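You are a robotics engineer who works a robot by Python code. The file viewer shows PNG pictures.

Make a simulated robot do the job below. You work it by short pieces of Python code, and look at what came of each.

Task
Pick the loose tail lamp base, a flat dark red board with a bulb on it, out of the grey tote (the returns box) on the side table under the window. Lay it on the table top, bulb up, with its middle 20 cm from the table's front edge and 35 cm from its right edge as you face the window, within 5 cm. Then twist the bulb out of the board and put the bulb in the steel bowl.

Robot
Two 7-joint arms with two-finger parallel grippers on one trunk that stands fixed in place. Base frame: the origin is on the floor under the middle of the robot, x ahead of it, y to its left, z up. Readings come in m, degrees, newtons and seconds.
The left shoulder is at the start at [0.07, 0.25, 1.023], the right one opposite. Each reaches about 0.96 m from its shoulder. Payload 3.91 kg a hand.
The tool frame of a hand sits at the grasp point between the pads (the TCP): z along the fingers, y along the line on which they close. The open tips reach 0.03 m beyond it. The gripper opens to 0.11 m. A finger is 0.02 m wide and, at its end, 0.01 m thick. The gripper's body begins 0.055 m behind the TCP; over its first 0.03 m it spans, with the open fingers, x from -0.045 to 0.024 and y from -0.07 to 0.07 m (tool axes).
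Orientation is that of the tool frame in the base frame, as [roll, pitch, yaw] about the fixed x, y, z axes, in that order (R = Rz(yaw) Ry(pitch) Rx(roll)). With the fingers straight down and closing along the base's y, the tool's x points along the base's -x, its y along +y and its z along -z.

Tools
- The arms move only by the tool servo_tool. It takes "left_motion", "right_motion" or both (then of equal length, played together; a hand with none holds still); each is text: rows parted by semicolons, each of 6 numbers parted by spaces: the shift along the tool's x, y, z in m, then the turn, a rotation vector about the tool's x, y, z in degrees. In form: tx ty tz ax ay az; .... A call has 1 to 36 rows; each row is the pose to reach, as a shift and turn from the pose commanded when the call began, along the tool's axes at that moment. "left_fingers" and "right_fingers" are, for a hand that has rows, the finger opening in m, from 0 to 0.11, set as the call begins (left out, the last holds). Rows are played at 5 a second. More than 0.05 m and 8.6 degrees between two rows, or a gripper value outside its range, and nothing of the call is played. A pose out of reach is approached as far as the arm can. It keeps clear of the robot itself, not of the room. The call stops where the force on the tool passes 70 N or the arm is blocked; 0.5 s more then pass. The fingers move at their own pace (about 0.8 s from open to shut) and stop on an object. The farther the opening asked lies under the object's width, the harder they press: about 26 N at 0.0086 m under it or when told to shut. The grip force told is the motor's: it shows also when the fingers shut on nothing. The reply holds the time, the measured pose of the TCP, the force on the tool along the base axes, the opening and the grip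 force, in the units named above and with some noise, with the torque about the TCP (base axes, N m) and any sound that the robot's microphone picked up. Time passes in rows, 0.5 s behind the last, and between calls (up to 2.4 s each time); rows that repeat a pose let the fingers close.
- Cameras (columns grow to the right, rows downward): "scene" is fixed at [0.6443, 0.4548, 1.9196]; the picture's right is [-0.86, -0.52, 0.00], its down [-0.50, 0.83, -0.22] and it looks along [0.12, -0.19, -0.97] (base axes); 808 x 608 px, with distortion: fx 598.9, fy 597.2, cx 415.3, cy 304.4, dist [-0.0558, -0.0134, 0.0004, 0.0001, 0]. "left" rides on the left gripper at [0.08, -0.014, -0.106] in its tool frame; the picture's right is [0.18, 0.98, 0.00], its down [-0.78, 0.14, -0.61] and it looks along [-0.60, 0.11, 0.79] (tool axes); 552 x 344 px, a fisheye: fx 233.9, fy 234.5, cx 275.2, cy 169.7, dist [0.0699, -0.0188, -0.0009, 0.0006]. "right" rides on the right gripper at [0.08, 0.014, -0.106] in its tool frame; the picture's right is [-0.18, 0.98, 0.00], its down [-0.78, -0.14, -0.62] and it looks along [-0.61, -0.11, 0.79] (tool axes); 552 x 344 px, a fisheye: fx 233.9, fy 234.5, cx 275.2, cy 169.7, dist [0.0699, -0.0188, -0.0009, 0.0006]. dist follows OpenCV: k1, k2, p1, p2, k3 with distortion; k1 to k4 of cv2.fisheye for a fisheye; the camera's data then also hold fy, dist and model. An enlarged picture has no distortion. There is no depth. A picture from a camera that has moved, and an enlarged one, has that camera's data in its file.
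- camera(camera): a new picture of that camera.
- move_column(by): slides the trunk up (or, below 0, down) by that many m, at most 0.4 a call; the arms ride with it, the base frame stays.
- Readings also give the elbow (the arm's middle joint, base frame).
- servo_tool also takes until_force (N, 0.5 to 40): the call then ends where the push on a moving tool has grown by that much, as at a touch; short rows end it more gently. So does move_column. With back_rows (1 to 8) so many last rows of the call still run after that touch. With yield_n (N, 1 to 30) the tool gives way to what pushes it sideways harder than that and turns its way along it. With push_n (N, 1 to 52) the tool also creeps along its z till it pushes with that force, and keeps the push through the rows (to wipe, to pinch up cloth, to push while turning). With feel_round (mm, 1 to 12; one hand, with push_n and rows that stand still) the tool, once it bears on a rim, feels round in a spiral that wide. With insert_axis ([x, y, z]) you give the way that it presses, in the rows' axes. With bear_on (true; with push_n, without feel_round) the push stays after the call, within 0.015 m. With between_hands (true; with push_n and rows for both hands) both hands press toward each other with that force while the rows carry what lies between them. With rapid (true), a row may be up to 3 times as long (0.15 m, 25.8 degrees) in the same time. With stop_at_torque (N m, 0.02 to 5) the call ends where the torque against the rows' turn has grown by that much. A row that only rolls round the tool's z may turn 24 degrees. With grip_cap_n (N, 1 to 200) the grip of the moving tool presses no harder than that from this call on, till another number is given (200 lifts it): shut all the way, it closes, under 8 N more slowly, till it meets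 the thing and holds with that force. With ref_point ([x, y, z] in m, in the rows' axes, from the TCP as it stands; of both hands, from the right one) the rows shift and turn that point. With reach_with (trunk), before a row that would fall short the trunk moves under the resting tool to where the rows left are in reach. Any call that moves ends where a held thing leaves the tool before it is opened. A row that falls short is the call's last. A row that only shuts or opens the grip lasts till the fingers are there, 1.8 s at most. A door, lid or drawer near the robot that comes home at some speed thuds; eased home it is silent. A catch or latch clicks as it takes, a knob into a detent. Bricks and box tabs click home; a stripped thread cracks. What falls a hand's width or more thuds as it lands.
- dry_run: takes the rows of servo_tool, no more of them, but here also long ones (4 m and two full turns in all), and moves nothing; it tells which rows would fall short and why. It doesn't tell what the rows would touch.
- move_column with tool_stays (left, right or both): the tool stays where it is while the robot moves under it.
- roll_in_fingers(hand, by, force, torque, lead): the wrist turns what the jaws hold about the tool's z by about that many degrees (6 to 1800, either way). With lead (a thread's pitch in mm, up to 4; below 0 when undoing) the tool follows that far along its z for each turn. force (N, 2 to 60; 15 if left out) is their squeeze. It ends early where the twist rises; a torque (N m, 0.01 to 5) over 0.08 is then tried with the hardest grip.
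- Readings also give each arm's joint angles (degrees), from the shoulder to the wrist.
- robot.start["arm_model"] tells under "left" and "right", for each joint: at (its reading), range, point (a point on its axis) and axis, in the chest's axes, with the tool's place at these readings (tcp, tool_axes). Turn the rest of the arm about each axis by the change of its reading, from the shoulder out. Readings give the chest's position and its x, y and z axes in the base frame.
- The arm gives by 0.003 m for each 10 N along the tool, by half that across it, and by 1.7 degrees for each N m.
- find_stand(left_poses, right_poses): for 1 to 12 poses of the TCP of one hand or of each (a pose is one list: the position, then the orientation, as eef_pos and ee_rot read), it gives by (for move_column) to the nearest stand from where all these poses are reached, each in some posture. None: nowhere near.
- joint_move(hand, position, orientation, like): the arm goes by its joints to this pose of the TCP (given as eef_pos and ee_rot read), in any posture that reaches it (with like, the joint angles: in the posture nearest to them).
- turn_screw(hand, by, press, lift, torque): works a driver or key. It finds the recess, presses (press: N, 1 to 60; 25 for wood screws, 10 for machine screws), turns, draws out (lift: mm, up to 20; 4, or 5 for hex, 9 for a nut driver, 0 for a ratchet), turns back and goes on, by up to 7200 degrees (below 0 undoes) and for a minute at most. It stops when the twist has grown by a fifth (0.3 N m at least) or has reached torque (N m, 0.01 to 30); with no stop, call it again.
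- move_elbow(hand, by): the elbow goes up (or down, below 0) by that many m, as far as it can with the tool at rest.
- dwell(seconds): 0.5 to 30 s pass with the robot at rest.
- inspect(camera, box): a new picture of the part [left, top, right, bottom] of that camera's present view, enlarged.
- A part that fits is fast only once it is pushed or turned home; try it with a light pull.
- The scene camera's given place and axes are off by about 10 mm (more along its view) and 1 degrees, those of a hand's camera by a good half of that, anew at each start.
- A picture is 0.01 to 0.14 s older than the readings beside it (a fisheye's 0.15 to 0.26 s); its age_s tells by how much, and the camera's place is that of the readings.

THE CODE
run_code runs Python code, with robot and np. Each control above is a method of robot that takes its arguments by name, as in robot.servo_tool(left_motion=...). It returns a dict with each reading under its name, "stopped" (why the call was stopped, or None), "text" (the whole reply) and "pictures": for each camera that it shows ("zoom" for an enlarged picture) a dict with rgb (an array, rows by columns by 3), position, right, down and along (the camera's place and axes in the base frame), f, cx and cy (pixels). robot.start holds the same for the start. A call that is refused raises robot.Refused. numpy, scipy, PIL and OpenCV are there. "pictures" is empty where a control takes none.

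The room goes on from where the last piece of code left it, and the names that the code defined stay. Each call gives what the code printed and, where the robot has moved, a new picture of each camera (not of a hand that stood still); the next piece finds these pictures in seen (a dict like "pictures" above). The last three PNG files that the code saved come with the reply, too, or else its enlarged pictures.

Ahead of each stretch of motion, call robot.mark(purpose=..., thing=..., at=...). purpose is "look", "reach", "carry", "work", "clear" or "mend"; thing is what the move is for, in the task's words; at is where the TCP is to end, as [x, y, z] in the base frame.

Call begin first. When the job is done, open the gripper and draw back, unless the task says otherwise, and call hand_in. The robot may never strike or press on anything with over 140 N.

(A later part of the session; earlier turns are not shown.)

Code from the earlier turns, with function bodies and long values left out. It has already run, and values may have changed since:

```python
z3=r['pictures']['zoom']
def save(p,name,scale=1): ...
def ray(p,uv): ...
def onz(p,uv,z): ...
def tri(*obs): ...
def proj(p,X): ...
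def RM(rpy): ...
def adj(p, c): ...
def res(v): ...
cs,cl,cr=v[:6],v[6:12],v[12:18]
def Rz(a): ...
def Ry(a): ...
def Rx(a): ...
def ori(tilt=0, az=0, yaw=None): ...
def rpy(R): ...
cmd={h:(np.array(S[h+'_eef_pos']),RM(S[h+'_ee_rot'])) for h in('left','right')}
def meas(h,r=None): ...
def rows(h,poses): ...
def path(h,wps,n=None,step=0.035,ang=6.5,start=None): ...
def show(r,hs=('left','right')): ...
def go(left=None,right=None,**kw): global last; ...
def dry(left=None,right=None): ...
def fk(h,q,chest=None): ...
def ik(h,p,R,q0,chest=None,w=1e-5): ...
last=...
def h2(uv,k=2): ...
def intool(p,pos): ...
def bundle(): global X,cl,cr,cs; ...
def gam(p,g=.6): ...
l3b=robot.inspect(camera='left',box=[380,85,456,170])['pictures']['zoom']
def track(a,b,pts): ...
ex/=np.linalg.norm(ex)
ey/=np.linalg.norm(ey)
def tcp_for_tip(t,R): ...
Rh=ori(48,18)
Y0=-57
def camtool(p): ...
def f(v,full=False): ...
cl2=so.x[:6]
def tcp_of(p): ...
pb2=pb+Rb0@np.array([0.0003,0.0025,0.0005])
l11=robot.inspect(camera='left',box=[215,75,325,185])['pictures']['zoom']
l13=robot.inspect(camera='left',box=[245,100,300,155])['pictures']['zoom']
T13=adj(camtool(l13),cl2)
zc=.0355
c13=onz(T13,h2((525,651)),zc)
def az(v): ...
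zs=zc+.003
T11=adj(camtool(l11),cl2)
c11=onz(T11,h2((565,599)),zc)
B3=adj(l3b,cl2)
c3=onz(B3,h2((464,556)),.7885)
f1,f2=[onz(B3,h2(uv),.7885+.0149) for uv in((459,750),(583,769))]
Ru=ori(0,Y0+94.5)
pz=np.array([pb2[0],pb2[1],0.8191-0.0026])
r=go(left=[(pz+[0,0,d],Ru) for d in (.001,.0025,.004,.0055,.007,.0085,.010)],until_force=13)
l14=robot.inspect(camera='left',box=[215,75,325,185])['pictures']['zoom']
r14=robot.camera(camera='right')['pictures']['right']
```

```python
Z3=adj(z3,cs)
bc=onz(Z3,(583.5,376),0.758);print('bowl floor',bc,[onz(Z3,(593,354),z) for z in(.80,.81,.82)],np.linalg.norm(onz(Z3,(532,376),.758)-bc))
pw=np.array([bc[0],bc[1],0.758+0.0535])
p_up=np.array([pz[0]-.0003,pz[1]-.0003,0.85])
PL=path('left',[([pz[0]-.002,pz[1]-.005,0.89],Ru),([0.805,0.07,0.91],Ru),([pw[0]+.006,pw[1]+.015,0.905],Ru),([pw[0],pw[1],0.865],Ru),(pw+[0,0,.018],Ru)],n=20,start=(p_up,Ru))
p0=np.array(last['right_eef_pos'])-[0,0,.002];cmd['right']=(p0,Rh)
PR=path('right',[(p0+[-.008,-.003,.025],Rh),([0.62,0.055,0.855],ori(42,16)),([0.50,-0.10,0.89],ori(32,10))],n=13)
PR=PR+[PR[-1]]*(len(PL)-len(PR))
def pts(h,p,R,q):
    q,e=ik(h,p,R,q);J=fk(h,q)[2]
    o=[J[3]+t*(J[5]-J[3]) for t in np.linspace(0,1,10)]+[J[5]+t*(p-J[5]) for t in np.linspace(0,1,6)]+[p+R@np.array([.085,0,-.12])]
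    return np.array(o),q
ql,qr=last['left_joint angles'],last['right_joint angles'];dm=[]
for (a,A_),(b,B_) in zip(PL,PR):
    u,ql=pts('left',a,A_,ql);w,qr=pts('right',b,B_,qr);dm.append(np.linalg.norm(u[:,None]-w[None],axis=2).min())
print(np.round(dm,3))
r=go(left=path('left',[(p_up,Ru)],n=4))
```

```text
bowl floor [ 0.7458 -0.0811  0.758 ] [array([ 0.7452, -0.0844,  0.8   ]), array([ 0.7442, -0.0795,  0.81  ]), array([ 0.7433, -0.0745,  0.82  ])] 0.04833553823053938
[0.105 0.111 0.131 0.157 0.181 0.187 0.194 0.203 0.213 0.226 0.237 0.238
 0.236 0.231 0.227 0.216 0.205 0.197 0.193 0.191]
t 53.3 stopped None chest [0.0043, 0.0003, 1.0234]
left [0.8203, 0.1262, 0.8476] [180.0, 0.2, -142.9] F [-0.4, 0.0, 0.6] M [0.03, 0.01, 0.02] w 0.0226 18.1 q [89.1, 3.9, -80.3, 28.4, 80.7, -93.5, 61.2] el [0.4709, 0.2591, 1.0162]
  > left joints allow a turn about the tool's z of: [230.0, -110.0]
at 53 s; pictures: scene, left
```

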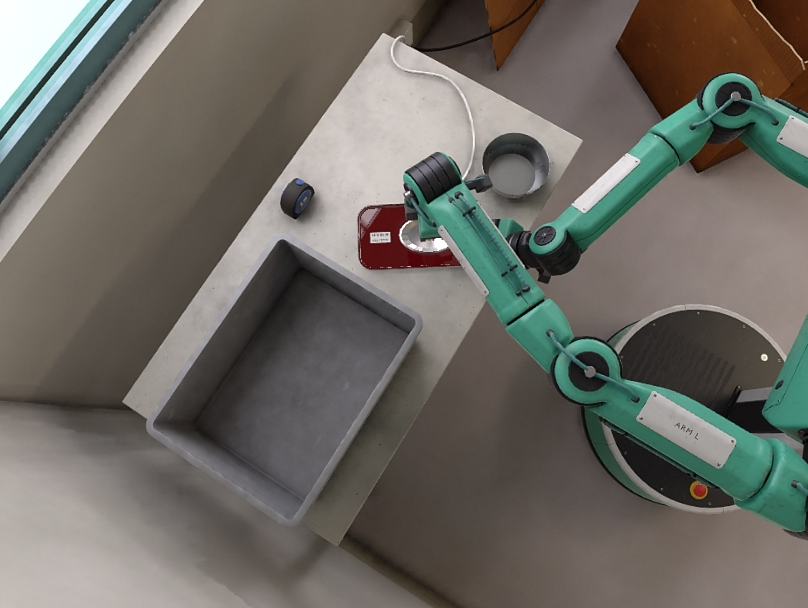

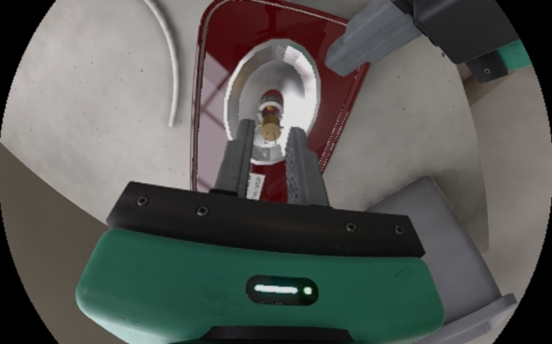

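```python
d=dry(left=PL,right=PR)
if 'every row' in d['text']:
    robot.mark(purpose='carry',thing='bulb',at=pw.tolist())
    r=go(left=PL,right=PR)
    l15=robot.inspect(camera='left',box=[185,45,355,195])['pictures']['zoom'];save(l15,'b.png',2)
```

```text
every row is in reach
t 58.5 stopped None chest [0.0049, -0.001, 1.0196]
left [0.7441, -0.0793, 0.8276] [179.9, 0.2, -142.9] F [-0.5, -0.4, 0.0] M [0.01, -0.01, -0.03] w 0.0226 18.8 q [87.4, -9.5, -82.3, 35.1, 81.5, -92.4, 81.3] el [0.464, 0.165, 1.0036]
right [0.5001, -0.1007, 0.887] [-179.9, 32.1, -170.1] F [1.0, 0.5, 0.7] M [0.0, -0.04, 0.0] w 0.0001 18.3 q [102.4, 38.7, -97.6, 131.5, -115.2, 80.5, -93.7] el [0.3887, -0.4822, 1.0908]
  > left joints allow a turn about the tool's z of: [250.0, -90.0]
  > right joints allow a turn about the tool's z of: [290.0, -100.0]
at 58 s; pictures: scene, right, left, b.png
```

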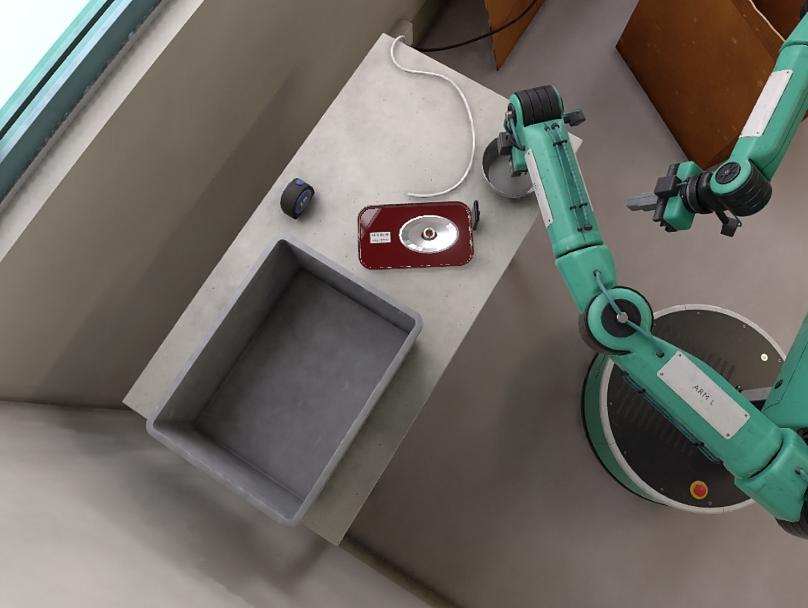

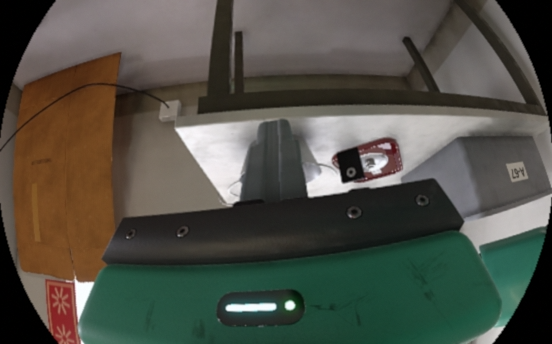

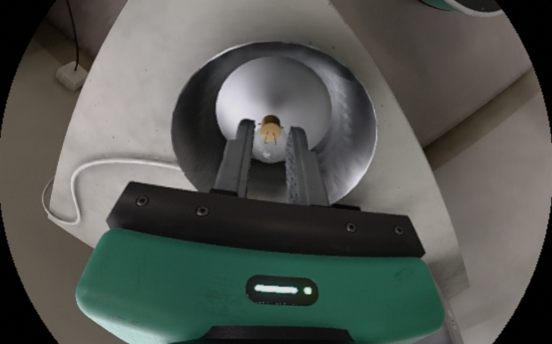

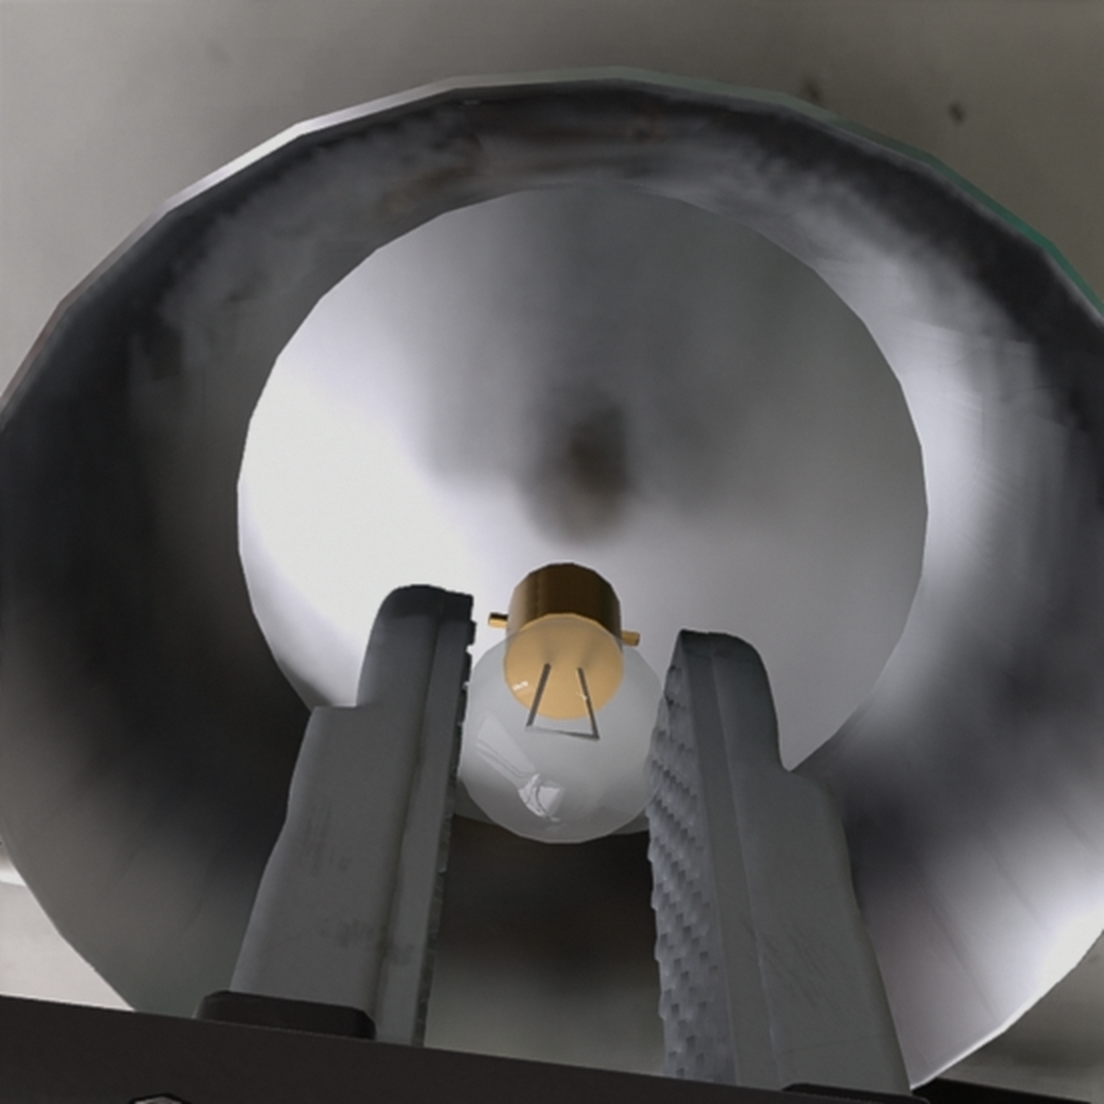

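```python
r=go(left=[(pw+[0,0,d],Ru) for d in (.013,.008,.004,.001,-.001,-.003,-.005,-.007,-.009,-.011,-.013)],until_force=2.5)
l16=robot.inspect(camera='left',box=[185,45,355,195])['pictures']['zoom'];save(l16,'b.png',1.5)
```

```text
t 59.9 stopped stopped in row 4 (left hand): the force on the tool changed by as much as was asked; the commanded pose now lies on the row's line, as far along as the tool got chest [0.0047, -0.0011, 1.0195]
left [0.745, -0.0802, 0.814] [179.9, 0.2, -142.9] F [0.7, 0.0, 1.4] M [-0.03, -0.01, 0.02] w 0.0226 18.0 q [86.4, -9.7, -82.3, 34.8, 80.8, -91.7, 81.2] el [0.4599, 0.164, 1.0014]
  > left joints allow a turn about the tool's z of: [250.0, -90.0]
  > stopped in row 4 (left hand): the force on the tool changed by as much as was asked; the commanded pose now lies on the row's line, as far along as the tool got
at 60 s; pictures: scene, left, b.png
```

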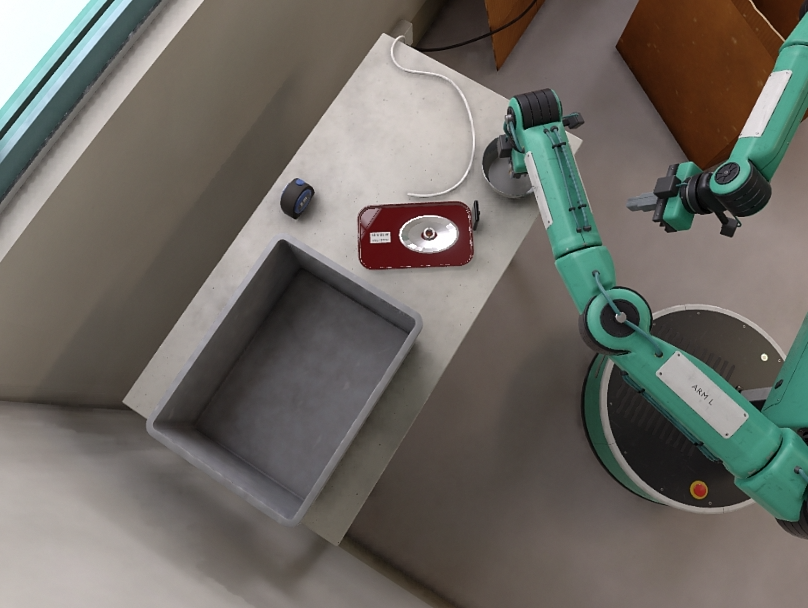

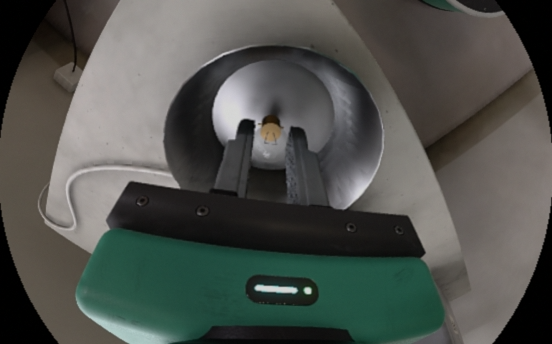

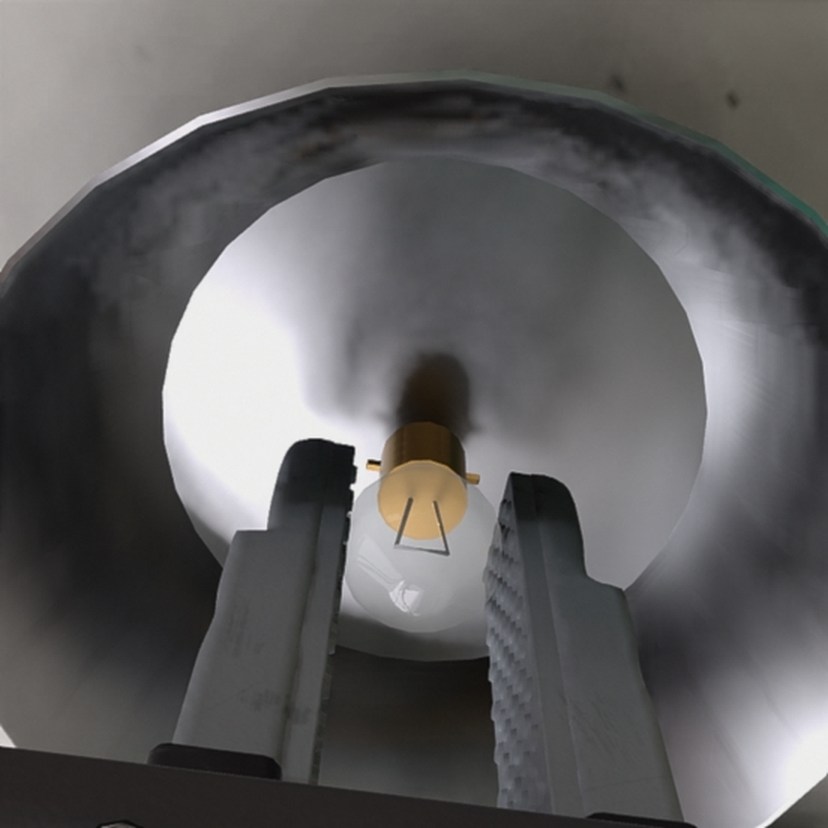

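```python
p0=cmd['left'][0];pe=np.array([0.60,0.14,0.97])
ps=[cmd['left']]*3+path('left',[(p0+[0,0,.07],Ru),(p0+[-.03,.05,.125],ori(0,30)),(pe,ori(0,10))],n=13)
d=dry(left=ps)
if 'every row' in d['text']:
    robot.mark(purpose='clear',thing='bulb',at=pe.tolist())
    r=go(left=ps,left_fingers=0.05)
    zf=robot.inspect(camera='scene',box=[345,120,565,290])['pictures']['zoom'];save(zf,'a.png',1.5)
    zb_=robot.inspect(camera='scene',box=[470,125,560,205])['pictures']['zoom'];save(zb_,'b.png')
```

```text
every row is in reach
t 63.8 stopped None chest [0.0038, 0.0007, 1.0216]
left [0.5971, 0.1425, 0.9703] [-179.8, -0.4, -169.8] F [-0.1, -0.1, 0.0] M [-0.03, 0.01, -0.03] w 0.05 0.0 q [97.9, 33.1, -79.9, 94.2, 98.0, -103.7, 72.9] el [0.4118, 0.454, 1.0713]
  > left joints allow a turn about the tool's z of: [240.0, -100.0]
at 64 s; pictures: scene, left, a.png, b.png
```

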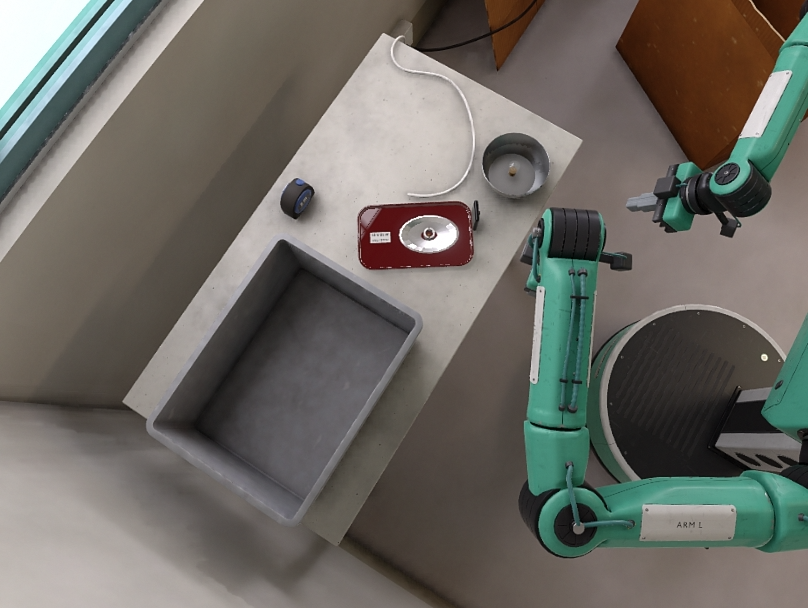

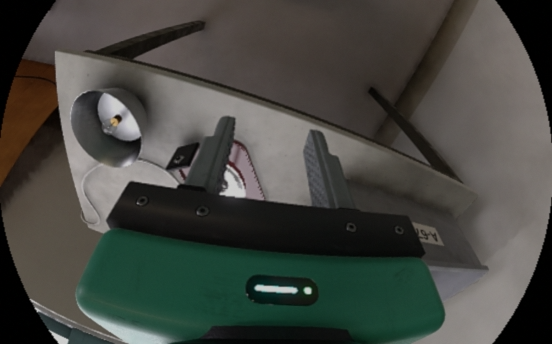

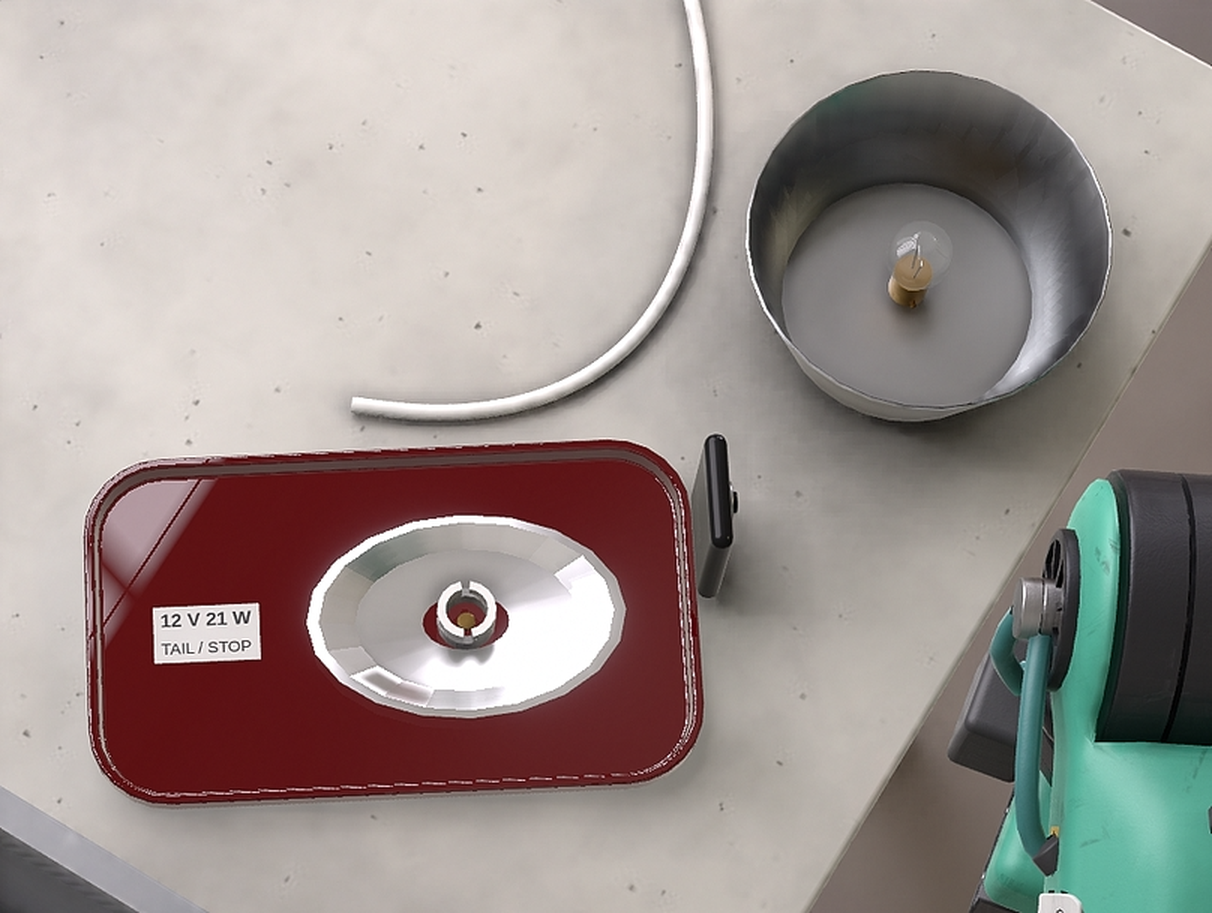

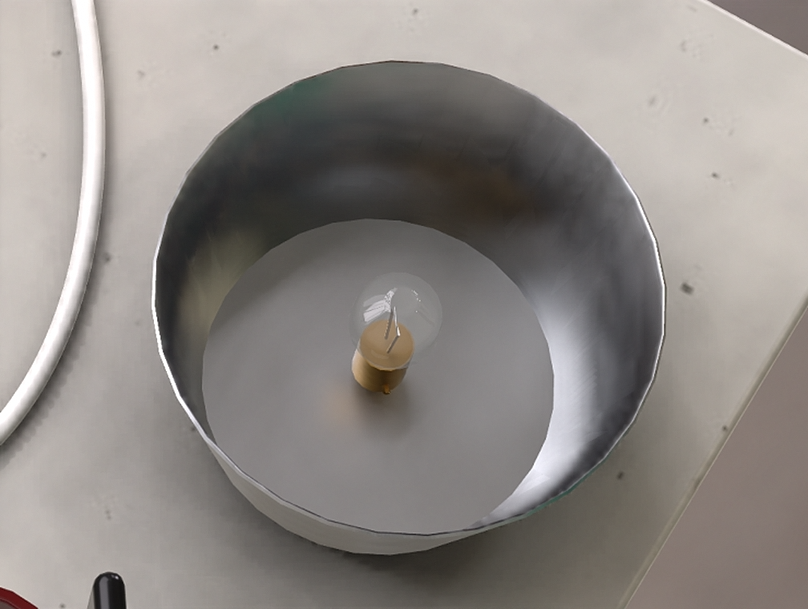

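```python
robot.mark(purpose='clear',thing='tail lamp base',at=cmd['right'][0].tolist())
r=go(right=[cmd['right']],right_fingers=0.08)
ZF=adj(zf,cs)
e=[onz(ZF,h2(uv,1.5),0.773) for uv in [(85,632),(698,610),(392,450),(398,792)]]
c=np.mean(e,0);print(c,'from front',(c-X['FR'])@ex,'from right',(c-X['FR'])@ey)
```

```text
t 64.8 stopped None chest [0.0038, 0.0008, 1.0216]
right [0.5, -0.0991, 0.8876] [-179.9, 32.0, -169.9] F [0.6, 0.1, 0.1] M [-0.01, 0.0, 0.06] w 0.0801 0.1 q [102.2, 38.7, -97.6, 131.3, -115.1, 80.4, -93.8] el [0.3859, -0.4844, 1.0883]
  > right joints allow a turn about the tool's z of: [290.0, -100.0]
[0.844  0.1398 0.773 ] from front 0.18738346689667448 from right 0.3684774485564335
at 65 s; pictures: scene, right
```

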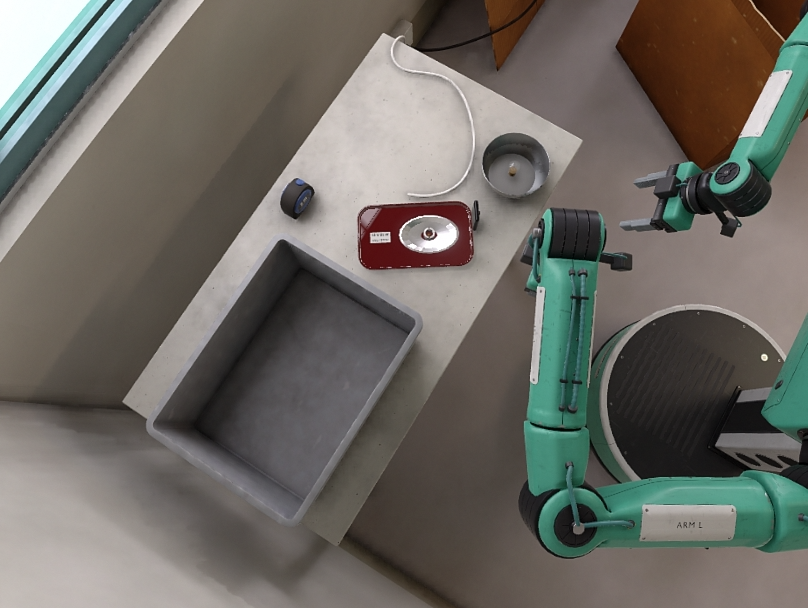

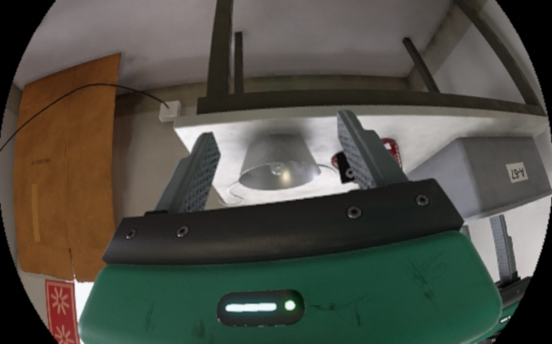

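Request:
hand_in()

```text
Handed in.
```

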